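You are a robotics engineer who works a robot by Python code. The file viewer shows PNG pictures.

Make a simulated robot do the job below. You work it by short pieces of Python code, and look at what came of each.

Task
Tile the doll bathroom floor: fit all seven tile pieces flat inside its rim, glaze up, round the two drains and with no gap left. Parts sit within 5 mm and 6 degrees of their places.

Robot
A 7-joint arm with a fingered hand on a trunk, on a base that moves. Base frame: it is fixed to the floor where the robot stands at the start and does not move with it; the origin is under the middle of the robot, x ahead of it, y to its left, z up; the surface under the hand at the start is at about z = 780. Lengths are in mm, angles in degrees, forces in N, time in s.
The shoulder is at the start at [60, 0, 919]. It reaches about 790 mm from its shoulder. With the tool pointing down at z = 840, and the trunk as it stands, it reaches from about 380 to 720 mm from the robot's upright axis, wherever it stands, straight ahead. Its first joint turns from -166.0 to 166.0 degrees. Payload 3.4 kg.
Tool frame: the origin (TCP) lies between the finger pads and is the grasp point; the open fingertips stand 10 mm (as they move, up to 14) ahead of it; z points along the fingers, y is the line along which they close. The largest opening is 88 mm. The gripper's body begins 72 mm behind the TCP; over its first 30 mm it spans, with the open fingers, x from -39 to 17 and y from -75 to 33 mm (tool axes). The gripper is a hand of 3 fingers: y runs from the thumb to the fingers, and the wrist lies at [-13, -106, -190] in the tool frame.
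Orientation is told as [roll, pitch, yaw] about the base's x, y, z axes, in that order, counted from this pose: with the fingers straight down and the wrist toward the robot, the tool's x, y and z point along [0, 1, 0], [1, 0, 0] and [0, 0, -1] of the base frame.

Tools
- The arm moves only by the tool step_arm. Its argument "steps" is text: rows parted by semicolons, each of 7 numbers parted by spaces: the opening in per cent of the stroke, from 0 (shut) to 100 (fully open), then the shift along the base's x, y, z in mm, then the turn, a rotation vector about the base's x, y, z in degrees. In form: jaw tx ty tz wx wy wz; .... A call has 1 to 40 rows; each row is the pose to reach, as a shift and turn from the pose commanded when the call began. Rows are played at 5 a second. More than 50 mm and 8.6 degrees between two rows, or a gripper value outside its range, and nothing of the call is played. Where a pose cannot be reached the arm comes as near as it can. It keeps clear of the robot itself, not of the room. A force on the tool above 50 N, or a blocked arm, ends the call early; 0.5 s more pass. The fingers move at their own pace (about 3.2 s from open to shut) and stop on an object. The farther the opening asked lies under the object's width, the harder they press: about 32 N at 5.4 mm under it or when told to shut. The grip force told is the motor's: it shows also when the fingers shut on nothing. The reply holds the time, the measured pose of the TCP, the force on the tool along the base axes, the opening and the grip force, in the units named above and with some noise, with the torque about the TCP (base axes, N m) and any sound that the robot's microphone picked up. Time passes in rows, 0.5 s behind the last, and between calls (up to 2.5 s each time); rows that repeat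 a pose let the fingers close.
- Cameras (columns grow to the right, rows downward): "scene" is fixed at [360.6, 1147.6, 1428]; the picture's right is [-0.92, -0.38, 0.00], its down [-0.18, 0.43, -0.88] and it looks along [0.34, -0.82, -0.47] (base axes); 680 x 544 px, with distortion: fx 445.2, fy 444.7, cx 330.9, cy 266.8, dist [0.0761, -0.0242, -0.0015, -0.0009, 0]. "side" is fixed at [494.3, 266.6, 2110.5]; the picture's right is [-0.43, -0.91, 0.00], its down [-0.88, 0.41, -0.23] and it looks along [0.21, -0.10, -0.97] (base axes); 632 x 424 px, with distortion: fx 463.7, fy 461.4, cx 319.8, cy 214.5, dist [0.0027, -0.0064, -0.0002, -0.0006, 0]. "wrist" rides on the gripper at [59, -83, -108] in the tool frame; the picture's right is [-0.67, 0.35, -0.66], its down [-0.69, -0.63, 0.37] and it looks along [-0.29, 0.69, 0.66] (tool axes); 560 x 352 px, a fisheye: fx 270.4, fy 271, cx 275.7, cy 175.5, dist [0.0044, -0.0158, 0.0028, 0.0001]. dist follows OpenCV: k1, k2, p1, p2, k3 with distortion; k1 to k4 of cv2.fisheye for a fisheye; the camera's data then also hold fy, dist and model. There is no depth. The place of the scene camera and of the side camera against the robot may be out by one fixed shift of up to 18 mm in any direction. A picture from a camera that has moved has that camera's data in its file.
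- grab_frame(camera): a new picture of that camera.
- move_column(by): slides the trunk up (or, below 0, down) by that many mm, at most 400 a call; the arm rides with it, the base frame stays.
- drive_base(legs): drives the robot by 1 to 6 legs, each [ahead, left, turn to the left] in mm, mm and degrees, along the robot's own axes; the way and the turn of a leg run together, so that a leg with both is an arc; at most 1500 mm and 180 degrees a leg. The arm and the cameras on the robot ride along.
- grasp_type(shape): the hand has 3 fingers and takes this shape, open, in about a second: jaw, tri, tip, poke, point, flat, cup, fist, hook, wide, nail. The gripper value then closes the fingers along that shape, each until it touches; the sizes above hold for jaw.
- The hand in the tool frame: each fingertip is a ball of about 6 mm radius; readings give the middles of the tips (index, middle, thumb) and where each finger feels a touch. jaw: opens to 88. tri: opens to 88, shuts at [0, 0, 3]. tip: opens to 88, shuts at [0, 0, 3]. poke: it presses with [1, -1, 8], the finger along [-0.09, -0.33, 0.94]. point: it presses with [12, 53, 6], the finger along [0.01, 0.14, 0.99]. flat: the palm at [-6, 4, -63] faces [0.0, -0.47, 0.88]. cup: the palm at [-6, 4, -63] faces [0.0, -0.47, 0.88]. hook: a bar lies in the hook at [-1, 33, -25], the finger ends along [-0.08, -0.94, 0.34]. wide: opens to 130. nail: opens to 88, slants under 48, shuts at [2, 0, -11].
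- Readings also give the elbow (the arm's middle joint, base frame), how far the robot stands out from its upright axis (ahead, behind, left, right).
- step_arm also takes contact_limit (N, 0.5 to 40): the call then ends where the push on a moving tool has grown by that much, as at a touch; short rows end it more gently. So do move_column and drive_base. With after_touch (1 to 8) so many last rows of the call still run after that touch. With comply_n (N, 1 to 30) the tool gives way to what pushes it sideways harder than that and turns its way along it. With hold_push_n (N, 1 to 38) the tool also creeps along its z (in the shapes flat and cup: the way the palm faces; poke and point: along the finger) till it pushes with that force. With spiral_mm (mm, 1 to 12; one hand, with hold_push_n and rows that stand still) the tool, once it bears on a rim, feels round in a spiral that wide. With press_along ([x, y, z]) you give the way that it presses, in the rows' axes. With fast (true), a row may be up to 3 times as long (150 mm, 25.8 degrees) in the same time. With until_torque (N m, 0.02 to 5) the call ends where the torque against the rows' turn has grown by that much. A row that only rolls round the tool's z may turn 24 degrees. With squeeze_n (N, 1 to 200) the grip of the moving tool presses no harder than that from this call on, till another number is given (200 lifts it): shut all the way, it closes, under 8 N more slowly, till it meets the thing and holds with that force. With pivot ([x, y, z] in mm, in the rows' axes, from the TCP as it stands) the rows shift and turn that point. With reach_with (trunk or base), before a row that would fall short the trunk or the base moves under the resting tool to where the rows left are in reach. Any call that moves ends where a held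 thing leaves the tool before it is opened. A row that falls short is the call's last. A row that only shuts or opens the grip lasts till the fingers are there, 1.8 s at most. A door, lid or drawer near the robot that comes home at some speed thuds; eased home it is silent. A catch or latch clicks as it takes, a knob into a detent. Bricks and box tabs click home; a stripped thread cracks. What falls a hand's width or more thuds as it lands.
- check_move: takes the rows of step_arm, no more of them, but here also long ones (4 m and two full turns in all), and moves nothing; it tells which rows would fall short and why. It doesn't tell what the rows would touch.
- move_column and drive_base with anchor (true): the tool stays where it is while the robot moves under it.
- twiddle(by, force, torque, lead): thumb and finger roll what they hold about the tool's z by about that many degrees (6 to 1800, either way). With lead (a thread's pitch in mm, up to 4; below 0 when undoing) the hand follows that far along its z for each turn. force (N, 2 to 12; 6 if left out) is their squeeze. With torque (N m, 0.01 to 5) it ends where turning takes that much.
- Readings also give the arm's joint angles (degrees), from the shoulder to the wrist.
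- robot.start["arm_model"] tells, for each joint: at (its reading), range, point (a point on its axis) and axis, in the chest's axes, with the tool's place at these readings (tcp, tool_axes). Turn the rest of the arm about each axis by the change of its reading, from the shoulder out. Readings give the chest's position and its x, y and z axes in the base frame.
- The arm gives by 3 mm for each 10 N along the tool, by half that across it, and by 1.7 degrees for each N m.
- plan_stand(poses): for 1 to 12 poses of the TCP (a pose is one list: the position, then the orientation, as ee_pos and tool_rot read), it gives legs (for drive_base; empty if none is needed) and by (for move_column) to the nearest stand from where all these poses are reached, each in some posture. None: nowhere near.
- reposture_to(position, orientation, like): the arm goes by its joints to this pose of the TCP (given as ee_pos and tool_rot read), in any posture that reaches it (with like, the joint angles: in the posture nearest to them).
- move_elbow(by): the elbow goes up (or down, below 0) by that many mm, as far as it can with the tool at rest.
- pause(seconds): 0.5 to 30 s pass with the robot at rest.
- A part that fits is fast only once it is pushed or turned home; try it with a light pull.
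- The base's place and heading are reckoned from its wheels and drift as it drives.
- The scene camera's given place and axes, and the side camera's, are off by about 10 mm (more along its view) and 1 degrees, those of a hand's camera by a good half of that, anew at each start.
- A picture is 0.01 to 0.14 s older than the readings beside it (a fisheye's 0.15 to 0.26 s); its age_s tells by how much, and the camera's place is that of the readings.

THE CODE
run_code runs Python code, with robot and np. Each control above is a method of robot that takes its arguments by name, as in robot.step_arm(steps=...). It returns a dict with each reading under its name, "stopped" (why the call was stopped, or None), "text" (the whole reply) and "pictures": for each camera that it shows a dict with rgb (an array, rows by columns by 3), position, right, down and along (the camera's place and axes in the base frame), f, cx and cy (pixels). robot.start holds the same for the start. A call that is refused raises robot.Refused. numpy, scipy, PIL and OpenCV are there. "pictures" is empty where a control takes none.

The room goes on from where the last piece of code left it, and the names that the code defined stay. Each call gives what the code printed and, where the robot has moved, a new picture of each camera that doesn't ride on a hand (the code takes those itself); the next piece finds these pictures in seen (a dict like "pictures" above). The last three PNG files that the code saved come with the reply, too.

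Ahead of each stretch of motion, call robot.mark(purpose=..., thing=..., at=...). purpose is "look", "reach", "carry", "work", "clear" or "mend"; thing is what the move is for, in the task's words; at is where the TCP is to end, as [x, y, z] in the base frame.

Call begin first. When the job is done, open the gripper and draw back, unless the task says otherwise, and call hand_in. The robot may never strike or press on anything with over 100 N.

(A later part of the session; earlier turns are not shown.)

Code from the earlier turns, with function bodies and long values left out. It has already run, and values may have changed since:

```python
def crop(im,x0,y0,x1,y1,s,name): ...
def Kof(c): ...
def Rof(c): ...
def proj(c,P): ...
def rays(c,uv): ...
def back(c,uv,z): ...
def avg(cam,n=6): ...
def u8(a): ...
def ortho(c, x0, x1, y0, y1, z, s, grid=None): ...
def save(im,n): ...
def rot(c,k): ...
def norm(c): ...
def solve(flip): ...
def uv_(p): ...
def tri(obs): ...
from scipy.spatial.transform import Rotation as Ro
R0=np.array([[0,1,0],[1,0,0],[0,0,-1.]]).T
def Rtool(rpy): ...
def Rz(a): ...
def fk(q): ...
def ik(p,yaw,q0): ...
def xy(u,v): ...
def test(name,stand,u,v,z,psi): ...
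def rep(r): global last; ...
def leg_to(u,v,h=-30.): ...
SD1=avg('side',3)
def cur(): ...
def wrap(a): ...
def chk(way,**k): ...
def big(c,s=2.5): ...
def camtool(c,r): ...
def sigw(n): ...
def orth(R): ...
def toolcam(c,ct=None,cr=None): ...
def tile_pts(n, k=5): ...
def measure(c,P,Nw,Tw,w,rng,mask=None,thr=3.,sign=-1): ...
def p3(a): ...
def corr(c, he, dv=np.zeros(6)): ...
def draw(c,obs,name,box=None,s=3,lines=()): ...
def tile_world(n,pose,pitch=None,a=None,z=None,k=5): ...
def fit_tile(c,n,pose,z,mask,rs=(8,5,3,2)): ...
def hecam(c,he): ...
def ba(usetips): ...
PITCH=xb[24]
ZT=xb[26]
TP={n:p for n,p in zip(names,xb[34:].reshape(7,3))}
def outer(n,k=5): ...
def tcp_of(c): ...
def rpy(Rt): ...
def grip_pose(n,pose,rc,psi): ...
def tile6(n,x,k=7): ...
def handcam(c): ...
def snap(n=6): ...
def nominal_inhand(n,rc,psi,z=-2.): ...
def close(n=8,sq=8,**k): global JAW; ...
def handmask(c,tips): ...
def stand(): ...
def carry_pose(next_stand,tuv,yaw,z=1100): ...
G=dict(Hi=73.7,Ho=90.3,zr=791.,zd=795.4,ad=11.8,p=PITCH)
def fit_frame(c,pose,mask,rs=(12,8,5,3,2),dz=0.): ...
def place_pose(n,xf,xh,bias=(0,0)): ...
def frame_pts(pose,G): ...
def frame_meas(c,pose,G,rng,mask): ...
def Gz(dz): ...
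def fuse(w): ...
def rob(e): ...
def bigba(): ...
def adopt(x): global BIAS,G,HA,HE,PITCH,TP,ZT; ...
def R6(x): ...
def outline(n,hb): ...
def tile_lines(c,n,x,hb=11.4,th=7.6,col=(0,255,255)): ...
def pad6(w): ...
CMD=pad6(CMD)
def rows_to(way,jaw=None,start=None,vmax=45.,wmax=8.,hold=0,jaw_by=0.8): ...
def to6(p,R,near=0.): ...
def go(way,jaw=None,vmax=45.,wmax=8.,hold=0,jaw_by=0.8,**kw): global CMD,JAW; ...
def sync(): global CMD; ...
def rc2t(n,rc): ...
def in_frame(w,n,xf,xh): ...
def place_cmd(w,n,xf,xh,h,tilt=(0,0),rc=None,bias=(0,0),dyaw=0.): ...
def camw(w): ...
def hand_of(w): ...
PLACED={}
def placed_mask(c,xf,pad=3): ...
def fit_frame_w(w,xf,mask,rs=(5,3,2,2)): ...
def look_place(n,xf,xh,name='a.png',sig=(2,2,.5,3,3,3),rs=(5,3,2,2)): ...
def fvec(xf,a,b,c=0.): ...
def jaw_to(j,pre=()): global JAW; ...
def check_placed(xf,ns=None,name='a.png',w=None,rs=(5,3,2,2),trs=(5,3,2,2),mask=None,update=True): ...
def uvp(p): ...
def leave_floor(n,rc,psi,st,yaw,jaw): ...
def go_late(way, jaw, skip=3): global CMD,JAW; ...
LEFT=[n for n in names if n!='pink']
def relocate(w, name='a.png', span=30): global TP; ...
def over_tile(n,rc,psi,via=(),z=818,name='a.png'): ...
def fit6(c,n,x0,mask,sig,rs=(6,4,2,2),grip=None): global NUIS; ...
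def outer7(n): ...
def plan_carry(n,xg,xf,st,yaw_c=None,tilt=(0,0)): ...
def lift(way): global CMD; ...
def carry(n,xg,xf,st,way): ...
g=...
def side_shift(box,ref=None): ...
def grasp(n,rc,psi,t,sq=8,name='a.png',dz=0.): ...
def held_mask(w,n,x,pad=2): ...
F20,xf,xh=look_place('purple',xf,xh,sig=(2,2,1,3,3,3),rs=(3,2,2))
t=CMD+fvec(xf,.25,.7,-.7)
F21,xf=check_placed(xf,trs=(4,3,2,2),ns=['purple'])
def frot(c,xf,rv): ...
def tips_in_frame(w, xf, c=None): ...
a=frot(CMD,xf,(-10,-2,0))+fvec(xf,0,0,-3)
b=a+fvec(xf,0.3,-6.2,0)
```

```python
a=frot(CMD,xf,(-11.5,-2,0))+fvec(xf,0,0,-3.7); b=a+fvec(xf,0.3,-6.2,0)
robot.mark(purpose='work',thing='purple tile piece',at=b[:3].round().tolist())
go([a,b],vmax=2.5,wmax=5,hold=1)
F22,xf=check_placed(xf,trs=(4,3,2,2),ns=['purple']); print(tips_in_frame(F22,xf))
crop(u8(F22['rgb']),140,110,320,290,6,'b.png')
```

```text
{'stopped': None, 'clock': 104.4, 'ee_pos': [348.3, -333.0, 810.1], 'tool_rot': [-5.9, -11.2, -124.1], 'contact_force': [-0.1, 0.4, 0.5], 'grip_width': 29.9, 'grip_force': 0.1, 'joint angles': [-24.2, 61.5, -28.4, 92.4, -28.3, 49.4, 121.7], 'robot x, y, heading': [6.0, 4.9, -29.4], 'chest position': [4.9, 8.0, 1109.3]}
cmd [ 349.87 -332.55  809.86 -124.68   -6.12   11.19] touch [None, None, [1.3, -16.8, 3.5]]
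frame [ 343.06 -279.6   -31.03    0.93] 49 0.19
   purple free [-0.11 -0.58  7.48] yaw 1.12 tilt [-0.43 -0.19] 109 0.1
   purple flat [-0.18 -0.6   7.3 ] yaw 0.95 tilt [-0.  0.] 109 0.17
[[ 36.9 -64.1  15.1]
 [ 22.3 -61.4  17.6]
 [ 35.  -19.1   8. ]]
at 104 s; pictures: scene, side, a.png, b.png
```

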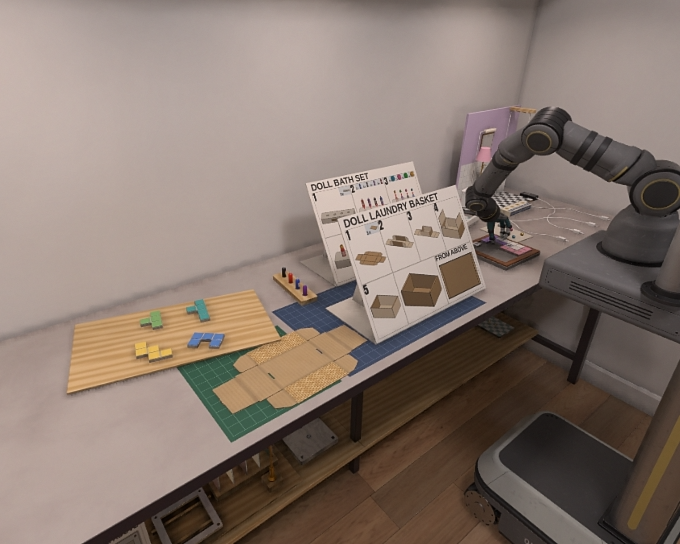

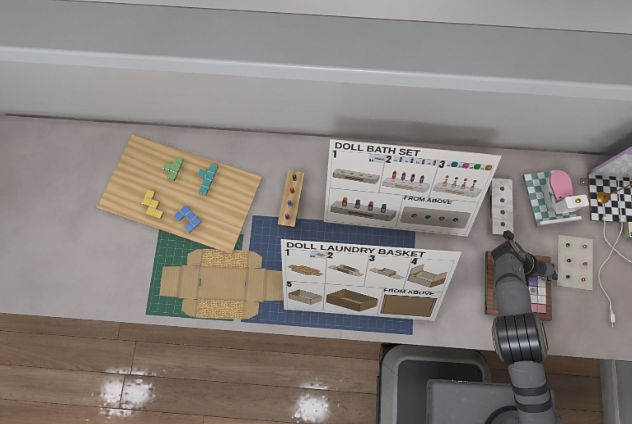

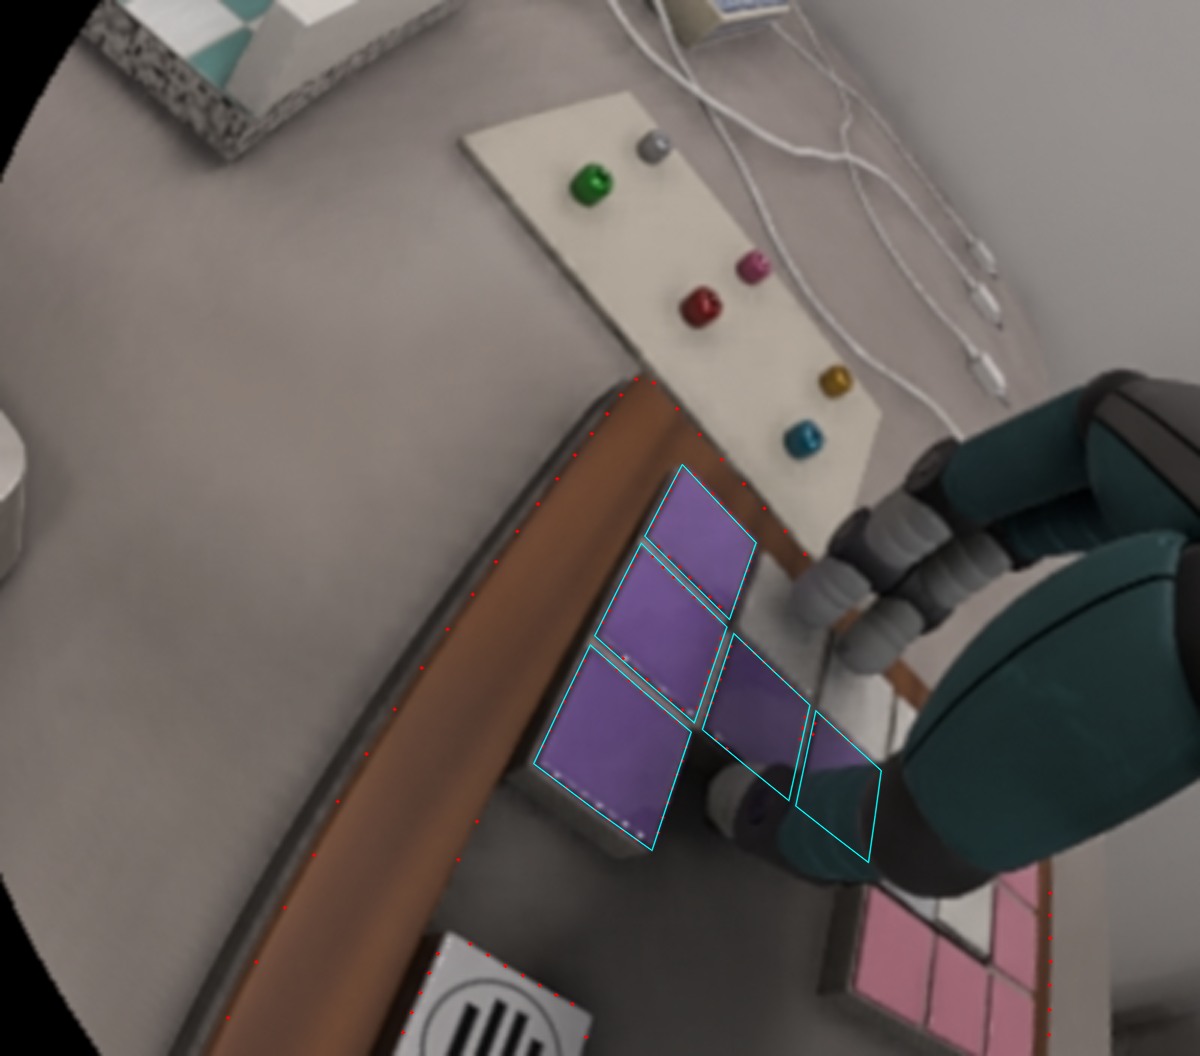

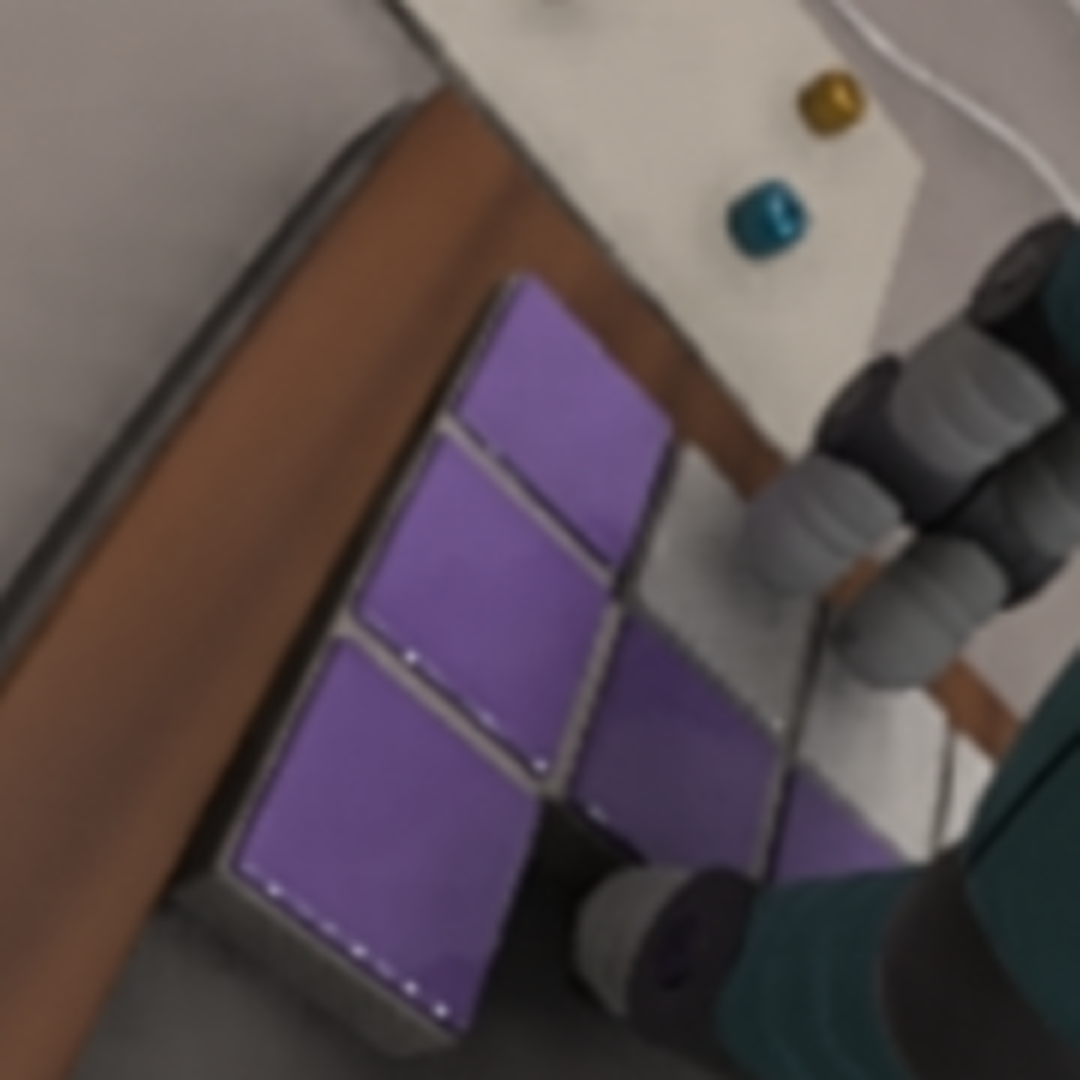

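```python
LEFT.remove('purple'); PLACED['purple']=np.array([-.15,-.6,1.])
def next_tile(prev,n,rc,psi,st,yaw,jaw,back_off=(0,0)):
    global g
    g,up,cp=leave_floor(n,rc,psi,st,yaw,jaw); up+=fvec(xf,*back_off)
    robot.mark(purpose='clear',thing=prev+' tile piece',at=cp[:3].round().tolist())
    go_late([up,cp],jaw)
    w=snap(4); save(big(w,2),'b.png')
    if last['stopped'] is None:
        robot.mark(purpose='reach',thing=n+' tile piece',at=[round(g[0]),round(g[1]),797])
        rep(robot.drive_base(legs=[leg_to(*st)])); sync()
        w=snap(); relocate(w)
        g=grip_pose(n,TP[n],rc,psi); g[2]=CMD[3]+wrap(g[2]-CMD[3]); print(g)
        chk([(g[0],g[1],830,g[2]),(g[0],g[1],796,g[2])])
next_tile('purple','green',(.5,1.92),0,(150,800),-20,72,back_off=(0,5))
```

```text
grip [1092.2  477.5 -314.4] [707. 960.] carry [ 568. -135. 1100.  -20.] [560. 167.]
{'stopped': None, 'clock': 108.5, 'ee_pos': [566.7, -135.6, 1100.0], 'tool_rot': [-0.3, -0.2, -19.8], 'contact_force': [0.5, 0.4, 0.8], 'grip_width': 66.1, 'grip_force': 0.0, 'joint angles': [-20.6, 17.1, -4.5, 89.9, -5.5, 36.3, 10.5], 'robot x, y, heading': [6.0, 4.9, -29.4], 'chest position': [4.8, 8.1, 1109.2]}
{'stopped': None, 'clock': 113.2, 'ee_pos': [1090.5, 478.0, 1100.3], 'tool_rot': [-0.2, -0.1, -20.4], 'contact_force': [0.3, -0.9, -0.5], 'grip_width': 66.1, 'grip_force': 0.0, 'joint angles': [-20.6, 17.0, -4.5, 90.1, -5.5, 36.2, 10.6], 'robot x, y, heading': [529.6, 625.8, -30.0], 'chest position': [529.3, 626.3, 1108.6]}
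coarse [ 73.1   3.   -9.    0.  158. ]
teal [ 2.  -7.8 -0.4] 85 0.12
green [ 2.8 -8.5  0. ] 80 0.4
yellow [ 3.2 -8.  -0.3] 100 0.34
[1094.95246084  469.0434787    45.34909049]
12 rows: every row is in reach
fingertips at the last pose, as now bent (base frame): [[1117.0, 499.0, 792.0], [1128.0, 488.0, 793.0], [1067.0, 441.0, 793.0]]
at 113 s; pictures: scene, side, b.png, a.png
```

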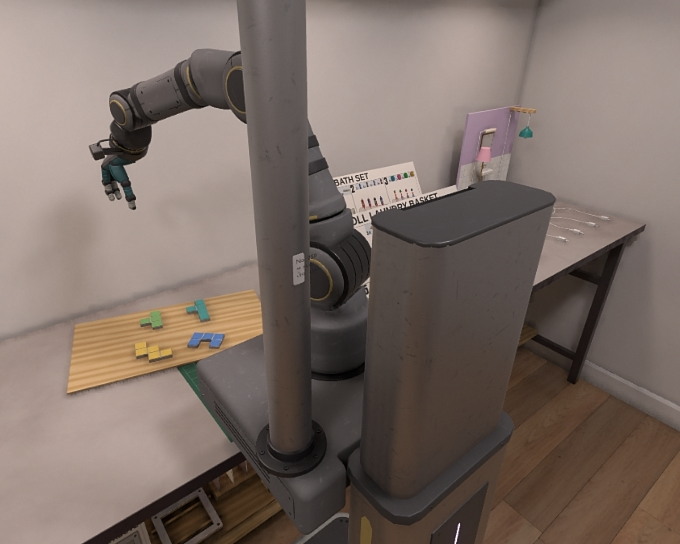

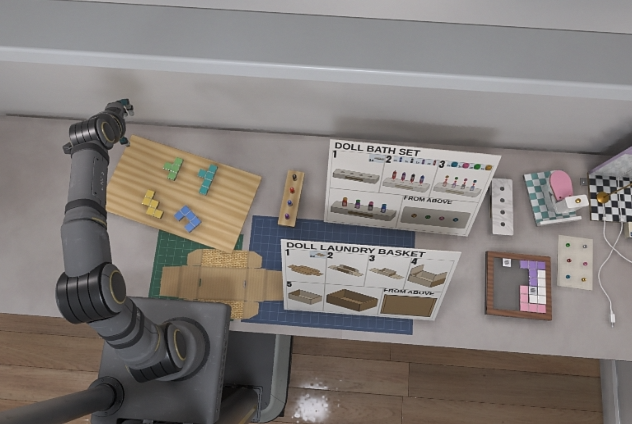

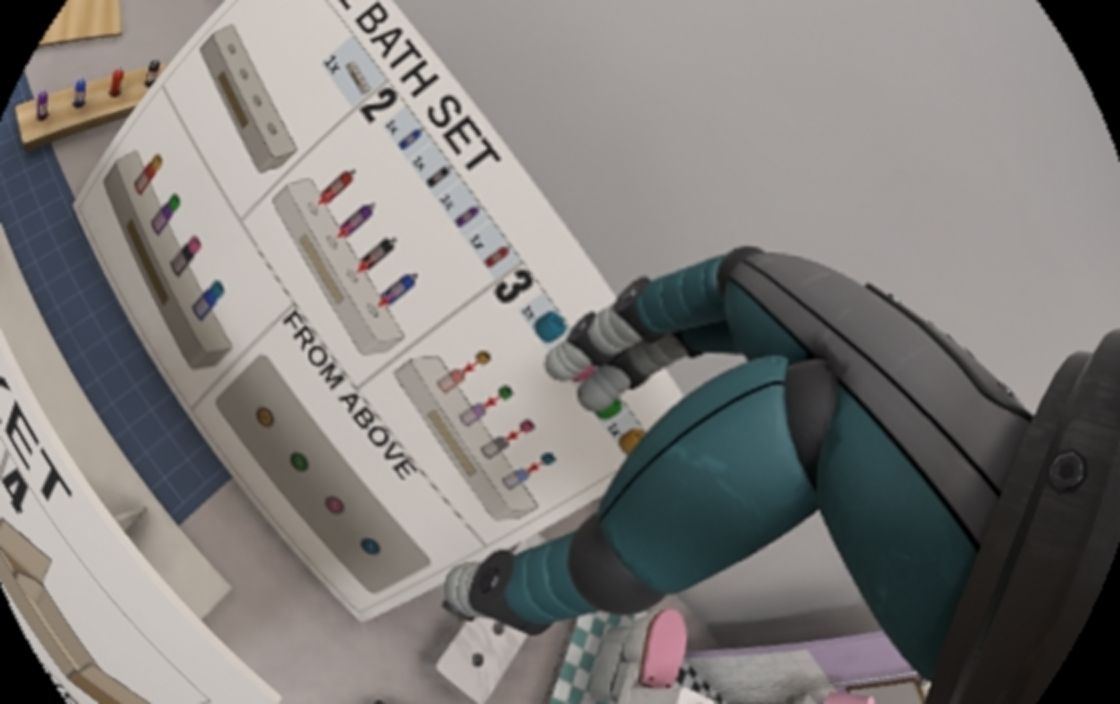

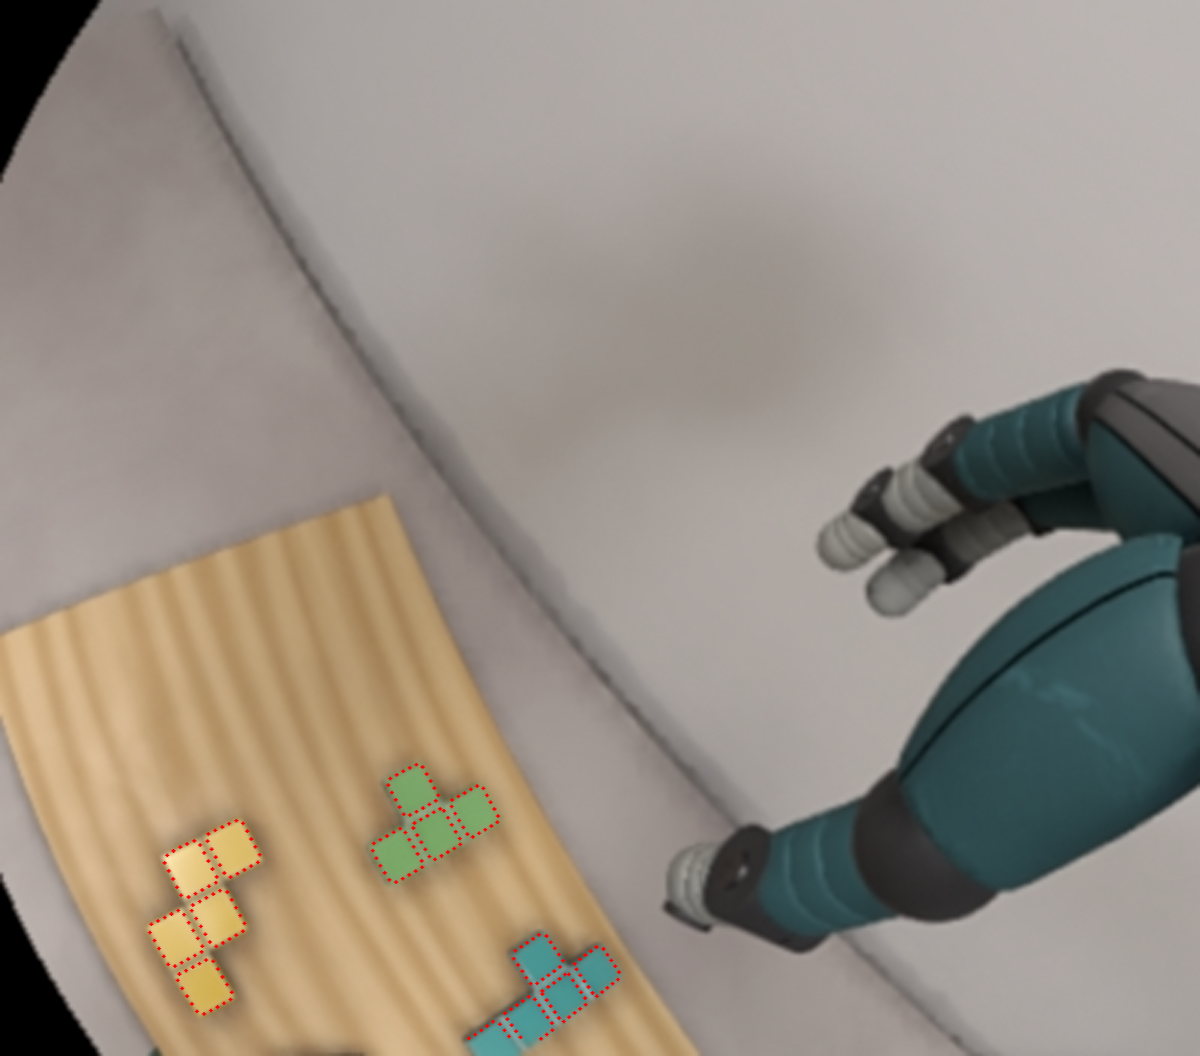

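```python
def diffpic(name='c.png'):
    s=avg('side',4); k=SD1['rgb'][100:130,420:560].mean((0,1))/s['rgb'][100:130,420:560].mean((0,1)); crop(u8(128+2*(s['rgb']*k-SD1['rgb'])),80,110,632,360,2.4,name)
diffpic()
# cards relative to the floor frame (frame axes, absolute z)
def card_pts():
    P=[]
    for (u0,u1,v0,v1) in ((326,482,180,602),(582,737,83,508)):
        for a in np.linspace(0,1,30):
            for v in np.linspace(v0,v1,44): P.append((u0+(u1-u0)*a-451,v+52,782+270*a))
    return np.array(P)
CARD=card_pts()
HANDS=np.array([[0,0,0,45],[40,0,0,22],[-40,0,0,22],[20,0,60,35],[-30,-10,90,50],[-64,-13,134,45],[-106,-13,190,55],[-88,62,112,32]],float)
def clearance(way):
    st,_,_=rows_to(way); C=CARD@Rz(xf[2]).T+[xf[0],xf[1],0]; best=1e9
    for r in st.split(';'):
        r=np.array(r.split(),float); H=HANDS[:,:3]@(Ro.from_rotvec(r[4:],degrees=True).as_matrix()@R6(CMD)).T+CMD[:3]+r[1:4]
        best=min(best,(np.linalg.norm(H[:,None]-C[None],axis=2).min(1)-HANDS[:,3]).min())
    print('card clearance',round(best)); return best
def next_tile(prev,n,rc,psi,st,yaw,jaw,back_off=(0,0)):
    global g
    g,up,cp=leave_floor(n,rc,psi,st,yaw,jaw); up+=fvec(xf,*back_off)
    q=uvp(cp); q[1]=min(q[1],uvp(xf)[1]+70); q[0]=min(q[0],uvp(xf)[0]+70); cp[:2]=xy(*q)
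    assert clearance([up,cp])>25
    robot.mark(purpose='clear',thing=prev+' tile piece',at=cp[:3].round().tolist())
    go_late([up,cp],jaw)
    w=snap(4); save(big(w,2),'b.png')
    if last['stopped'] is None:
        robot.mark(purpose='reach',thing=n+' tile piece',at=[round(g[0]),round(g[1]),797])
        rep(robot.drive_base(legs=[leg_to(*st)])); sync()
        w=snap(); relocate(w)
        g=grip_pose(n,TP[n],rc,psi); g[2]=CMD[3]+wrap(g[2]-CMD[3]); print(g)
        chk([(g[0],g[1],830,g[2]),(g[0],g[1],796,g[2])]); clearance([(g[0],g[1],830,g[2]),(g[0],g[1],796,g[2])])
def over_tile(n,rc,psi,via=(),z=818,name='a.png'):
    g=grip_pose(n,TP[n],rc,psi); yaw=CMD[3]+wrap(g[2]-CMD[3]); q=g[:2]+Rz(yaw)[:2,:2]@[2.4,-1.1]
    go(list(via)+[(q[0],q[1],z,yaw)],hold=1)
    w=snap(); p,Rh=hand_of(w); x0=np.r_[TP[n][:2],ZT,TP[n][2],0,0]; c=camw(w)
    x,m,e,sd=fit6(c,n,x0,w['mask'],np.array([9,9,2,9,.1,.1]),rs=(8,5,3,2,2)); print('tile',x.round(2),(x-x0).round(2),len(m),round(e,2)); draw(w,m,name,lines=tile_lines(c,n,x,th=0))
    g=grip_pose(n,[x[0],x[1],x[3]],rc,psi); Rn=Rz(g[2]); pn=np.r_[g[:2],x[2]]+Rn@[2.4,-1.1,0]
    t=to6(CMD[:3]+pn-p,Rn@Rh.T@R6(CMD),CMD[3]); print('step',(t-CMD).round(2)); w['tile']=x; w['e']=e; return w,t
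B6,t=over_tile('green',(.5,1.92),0,name='b.png')
if last['stopped'] is None and np.abs(t-CMD)[:2].max()<6 and B6['e']<.25:
    xg=grasp('green',(.5,1.92),0,t)
```

```text
{'stopped': None, 'clock': 115.8, 'ee_pos': [1095.9, 467.9, 816.8], 'tool_rot': [0.0, -0.1, 45.1], 'contact_force': [0.5, 0.4, 1.1], 'grip_width': 66.1, 'grip_force': 0.0, 'joint angles': [16.3, 69.0, 34.2, 70.5, 8.0, 37.1, -85.8], 'robot x, y, heading': [529.5, 625.7, -30.0], 'chest position': [529.5, 625.8, 1108.6]}
cmd [1097.42  469.98  818.     45.35    0.      0.  ] touch None
tile [1092.08  461.68  795.86 -314.52    0.04    0.01] [ 0.   -1.71 -1.1   0.13  0.04  0.01] 86 0.15
step [  0.75  -0.41 -21.32   0.34  -0.03   0.08]
{'stopped': None, 'clock': 117.4, 'ee_pos': [1097.4, 469.2, 797.0], 'tool_rot': [0.1, -0.1, 45.7], 'contact_force': [0.0, 0.7, 1.5], 'grip_width': 66.1, 'grip_force': 0.0, 'joint angles': [15.5, 72.7, 33.9, 67.6, 7.4, 36.8, -87.2], 'robot x, y, heading': [529.5, 625.7, -30.0], 'chest position': [529.4, 625.8, 1108.6]}
cmd [1098.17  469.57  796.68   45.69   -0.03    0.08] touch [None, [-5.8, 37.2, 10.4], None]
before closing [-0.77  0.48 -1.7  -0.17  0.08 -0.09] 79 0.11
{'stopped': None, 'clock': 119.6, 'ee_pos': [1097.2, 469.1, 796.8], 'tool_rot': [0.1, -0.1, 45.7], 'contact_force': [-0.2, 0.7, 1.5], 'grip_width': 42.4, 'grip_force': 7.6, 'joint angles': [15.5, 72.7, 33.9, 67.7, 7.4, 36.8, -87.2], 'robot x, y, heading': [529.5, 625.7, -30.0], 'chest position': [529.3, 625.8, 1108.6]}
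[[5.0, 24.4, 2.4], [-9.1, 23.8, 3.2], [0.0, -31.2, 3.3]] [[5.6, 20.6, 3.3], [-9.6, 20.6, 3.0], [0.2, -27.6, 3.1]]
held [-10.36  -0.58   0.01   0.36   0.7   -0.62] [-1.92  0.25  0.01  0.36  0.7  -0.62] 62 0.1
at 120 s; pictures: scene, side, c.png, b.png, a.png
```

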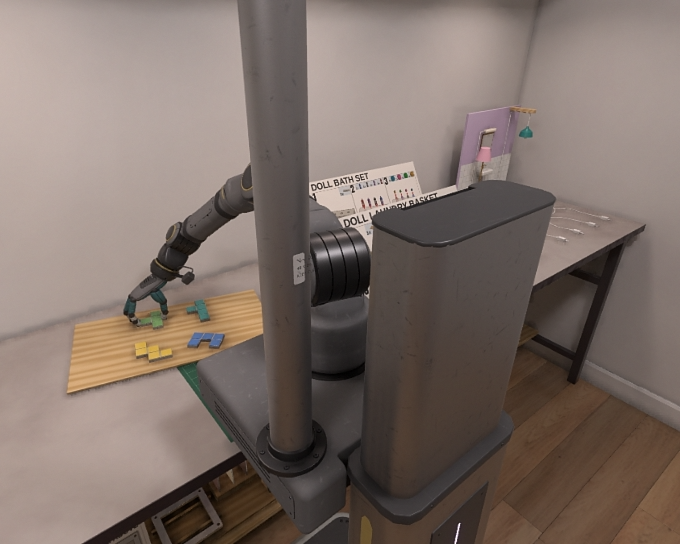

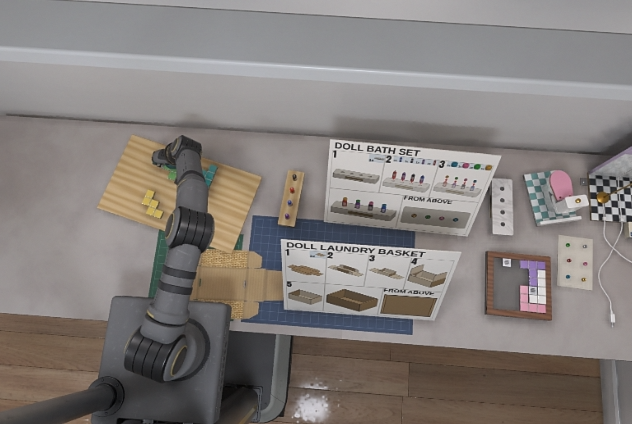

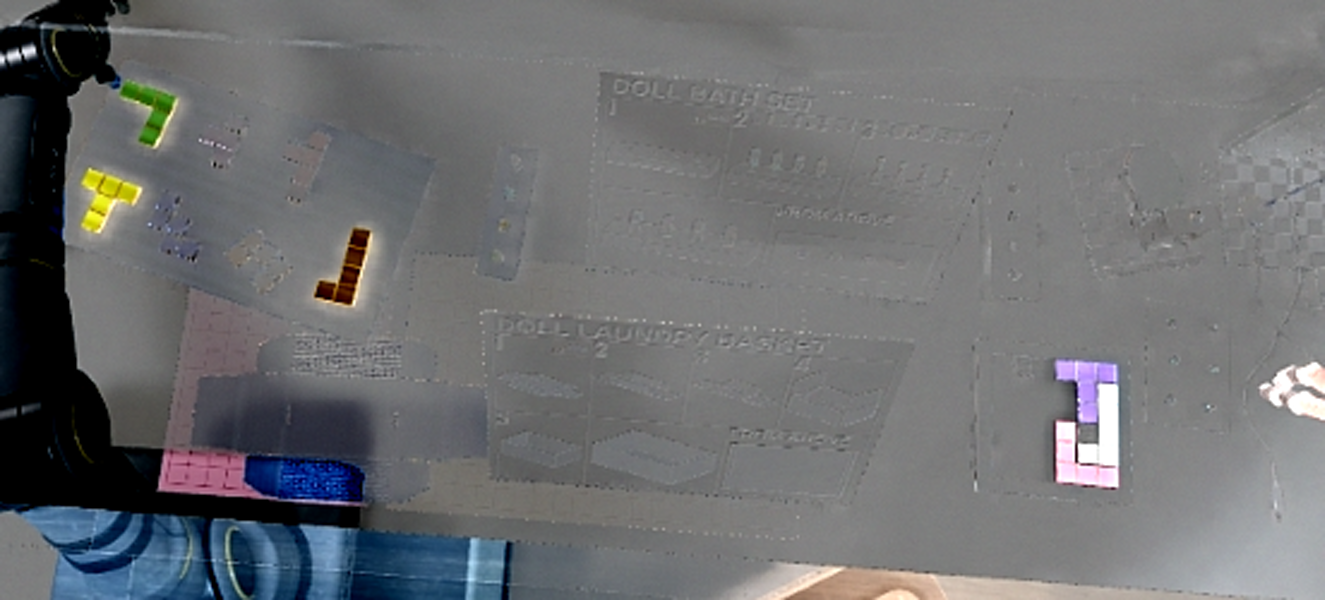

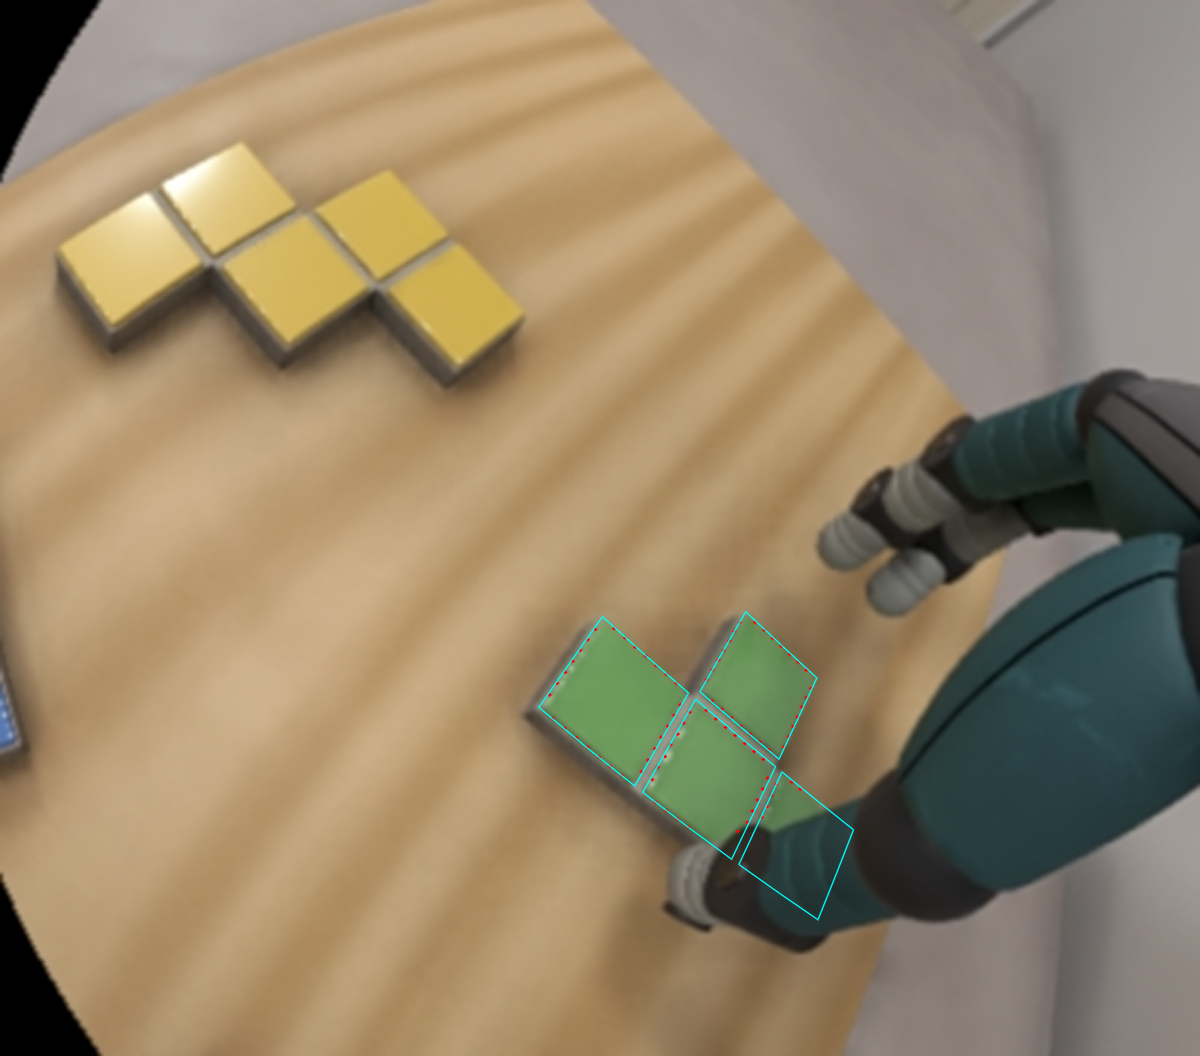

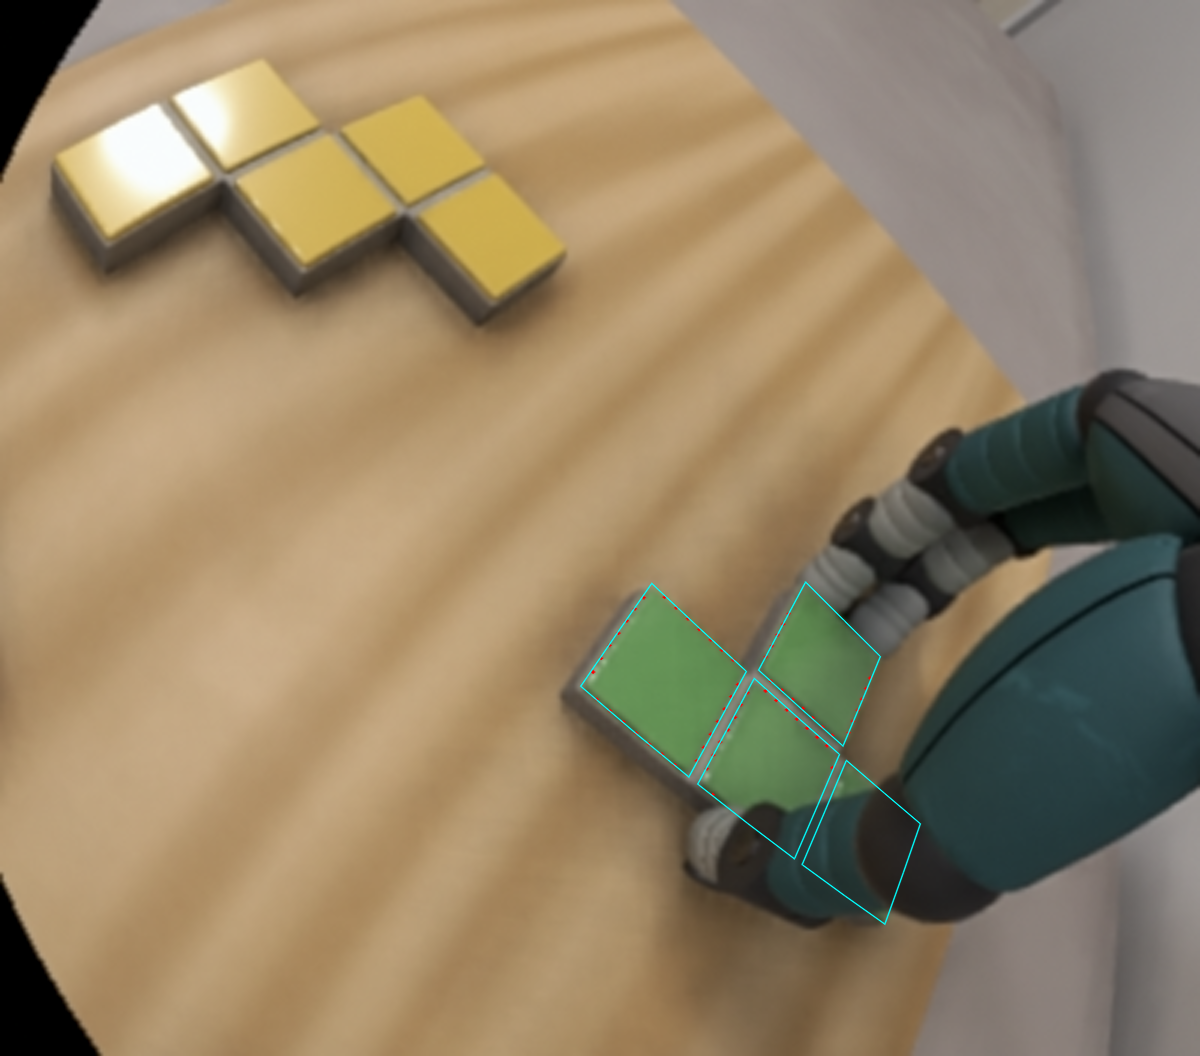

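```python
xf=xf+[3,-8,0,0]
up,cp=plan_carry('green',xg,xf,(-10,130),yaw_c=-20,tilt=(0,-4))
clearance([up,cp])
robot.mark(purpose='carry',thing='green tile piece',at=[398,-302,808])
F23,xf,xh=carry('green',xg,xf,(-10,130),[up,cp])
```

```text
place [ 397.6 -303.9  -31.4] [496. -64.] carry [ 871.  204. 1100.  -20.] [652. 612.]
20 rows: every row is in reach
fingertips at the last pose, as now bent (base frame): [[893.0, 195.0, 804.0], [886.0, 183.0, 804.0], [844.0, 220.0, 800.0]]
card clearance 116
{'stopped': None, 'clock': 123.8, 'ee_pos': [870.5, 205.0, 1100.4], 'tool_rot': [-0.2, -0.1, -20.2], 'contact_force': [-0.2, -1.0, -0.1], 'grip_width': 40.9, 'grip_force': 7.9, 'joint angles': [53.2, 17.0, 24.2, 91.6, 23.1, 46.2, -53.6], 'robot x, y, heading': [529.5, 625.7, -30.0], 'chest position': [528.3, 625.8, 1109.3]}
held [-11.28  -0.33   0.52  -0.31  -0.18  -0.22] 63 0.1
{'stopped': None, 'clock': 127.8, 'ee_pos': [411.3, -301.4, 1100.8], 'tool_rot': [-0.2, 0.0, -19.8], 'contact_force': [0.4, 0.2, -0.3], 'grip_width': 40.7, 'grip_force': 7.6, 'joint angles': [53.2, 17.0, 24.2, 91.6, 23.2, 46.2, -53.6], 'robot x, y, heading': [66.5, 119.3, -29.4], 'chest position': [64.3, 118.1, 1108.4]}
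in hand [-10.91  -0.04   0.27  -0.75   0.67   0.  ] 62 0.1 [[4.9, 23.4, 3.5], [-9.1, 23.8, 3.2], [0.6, -30.9, 3.1]]
frame [ 346.69 -280.78  -31.41   -1.02] 138 0.1 [0.   0.   0.   0.01 0.01 0.  ]
tile in frame: yaw,tilts [10.87  0.5   0.12]
   (1, 3) [ 17.45   2.21 298.52]
   (1, 2) [ 12.9    1.78 298.73]
   (1, 1) [  8.35   1.34 298.95]
   (0, 2) [ 12.47   6.33 298.73]
at 128 s; pictures: scene, side, a.png
```

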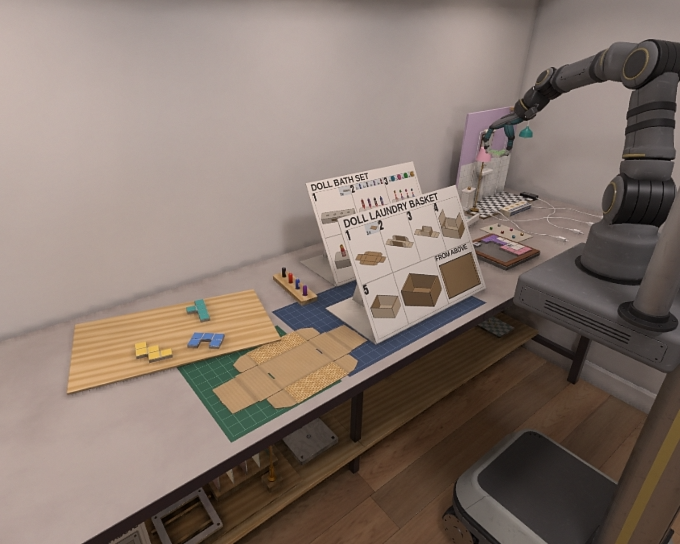

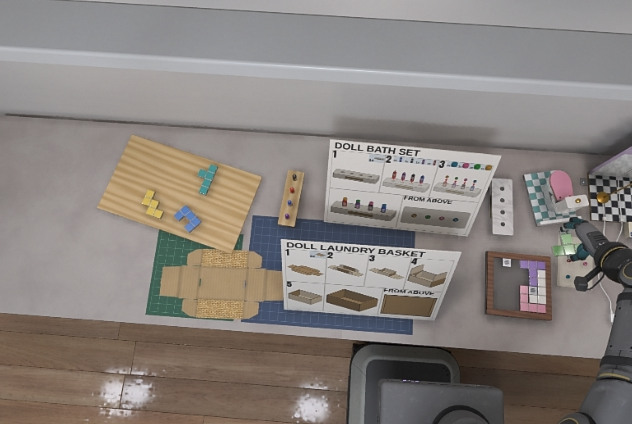

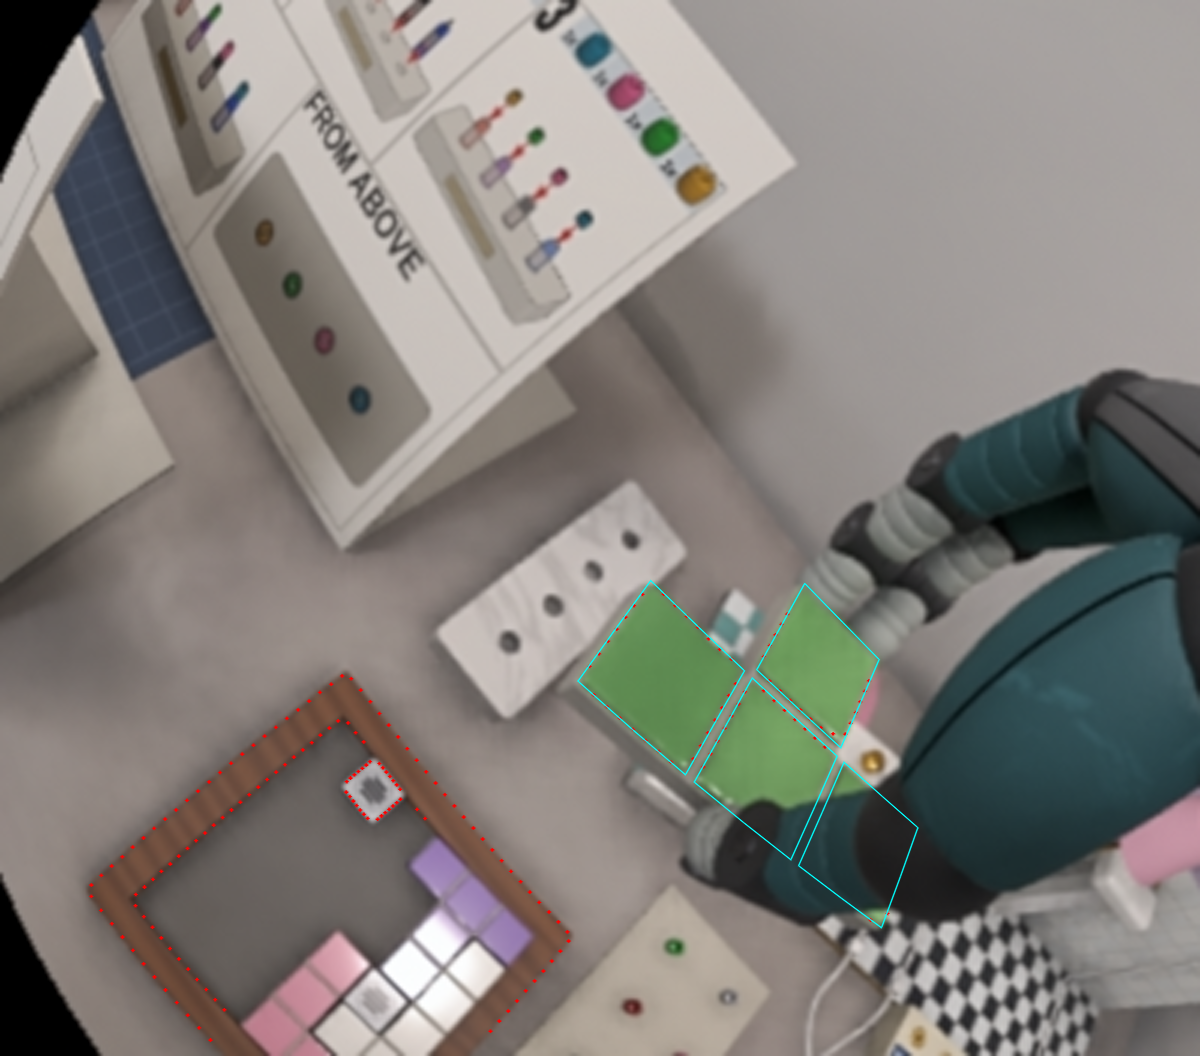

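```python
kw=dict(tilt=(0,-3),rc=(1.48,2))
t=place_cmd(F23,'green',xf,xh,10.5,bias=(-2.5,-.1),**kw); clearance([t])
go([t+[0,0,12,0,0,0],t],hold=2)
F24,xf,xh=look_place('green',xf,xh,sig=(2,2,.7,3,3,3))
crop(u8(F24['rgb']),150,130,330,320,6,'b.png')
```

```text
card clearance 106
{'stopped': None, 'clock': 129.9, 'ee_pos': [395.0, -296.1, 811.8], 'tool_rot': [-0.5, -3.0, -30.5], 'contact_force': [0.3, 0.0, 0.6], 'grip_width': 40.7, 'grip_force': 8.0, 'joint angles': [69.5, 58.0, 41.0, 108.0, 28.7, -7.3, -81.9], 'robot x, y, heading': [66.6, 119.4, -29.4], 'chest position': [64.4, 118.0, 1108.4]}
cmd [ 395.46 -297.59  814.05  -30.68   -2.01   -2.31] touch [[4.5, 20.3, 3.7], [-9.9, 20.0, 3.0], [0.5, -26.9, 2.9]]
in hand [-10.97  -0.44   0.16  -0.6    0.2    0.33] 63 0.11 [[5.2, 22.7, 4.0], [-9.1, 23.8, 3.2], [-0.3, -32.2, 2.7]]
frame [ 346.35 -279.7   -31.29   -0.87] 83 0.1 [ 0.    0.    0.    0.05 -0.04  0.  ]
tile in frame: yaw,tilts [ 0.22 -0.28 -2.67]
   (1, 3) [-2.36 -1.11  8.23]
   (1, 2) [-2.45 -1.11  8.11]
   (1, 1) [-2.55 -1.11  7.99]
   (0, 2) [-2.48 -1.01  9.23]
at 130 s; pictures: scene, side, a.png, b.png
```

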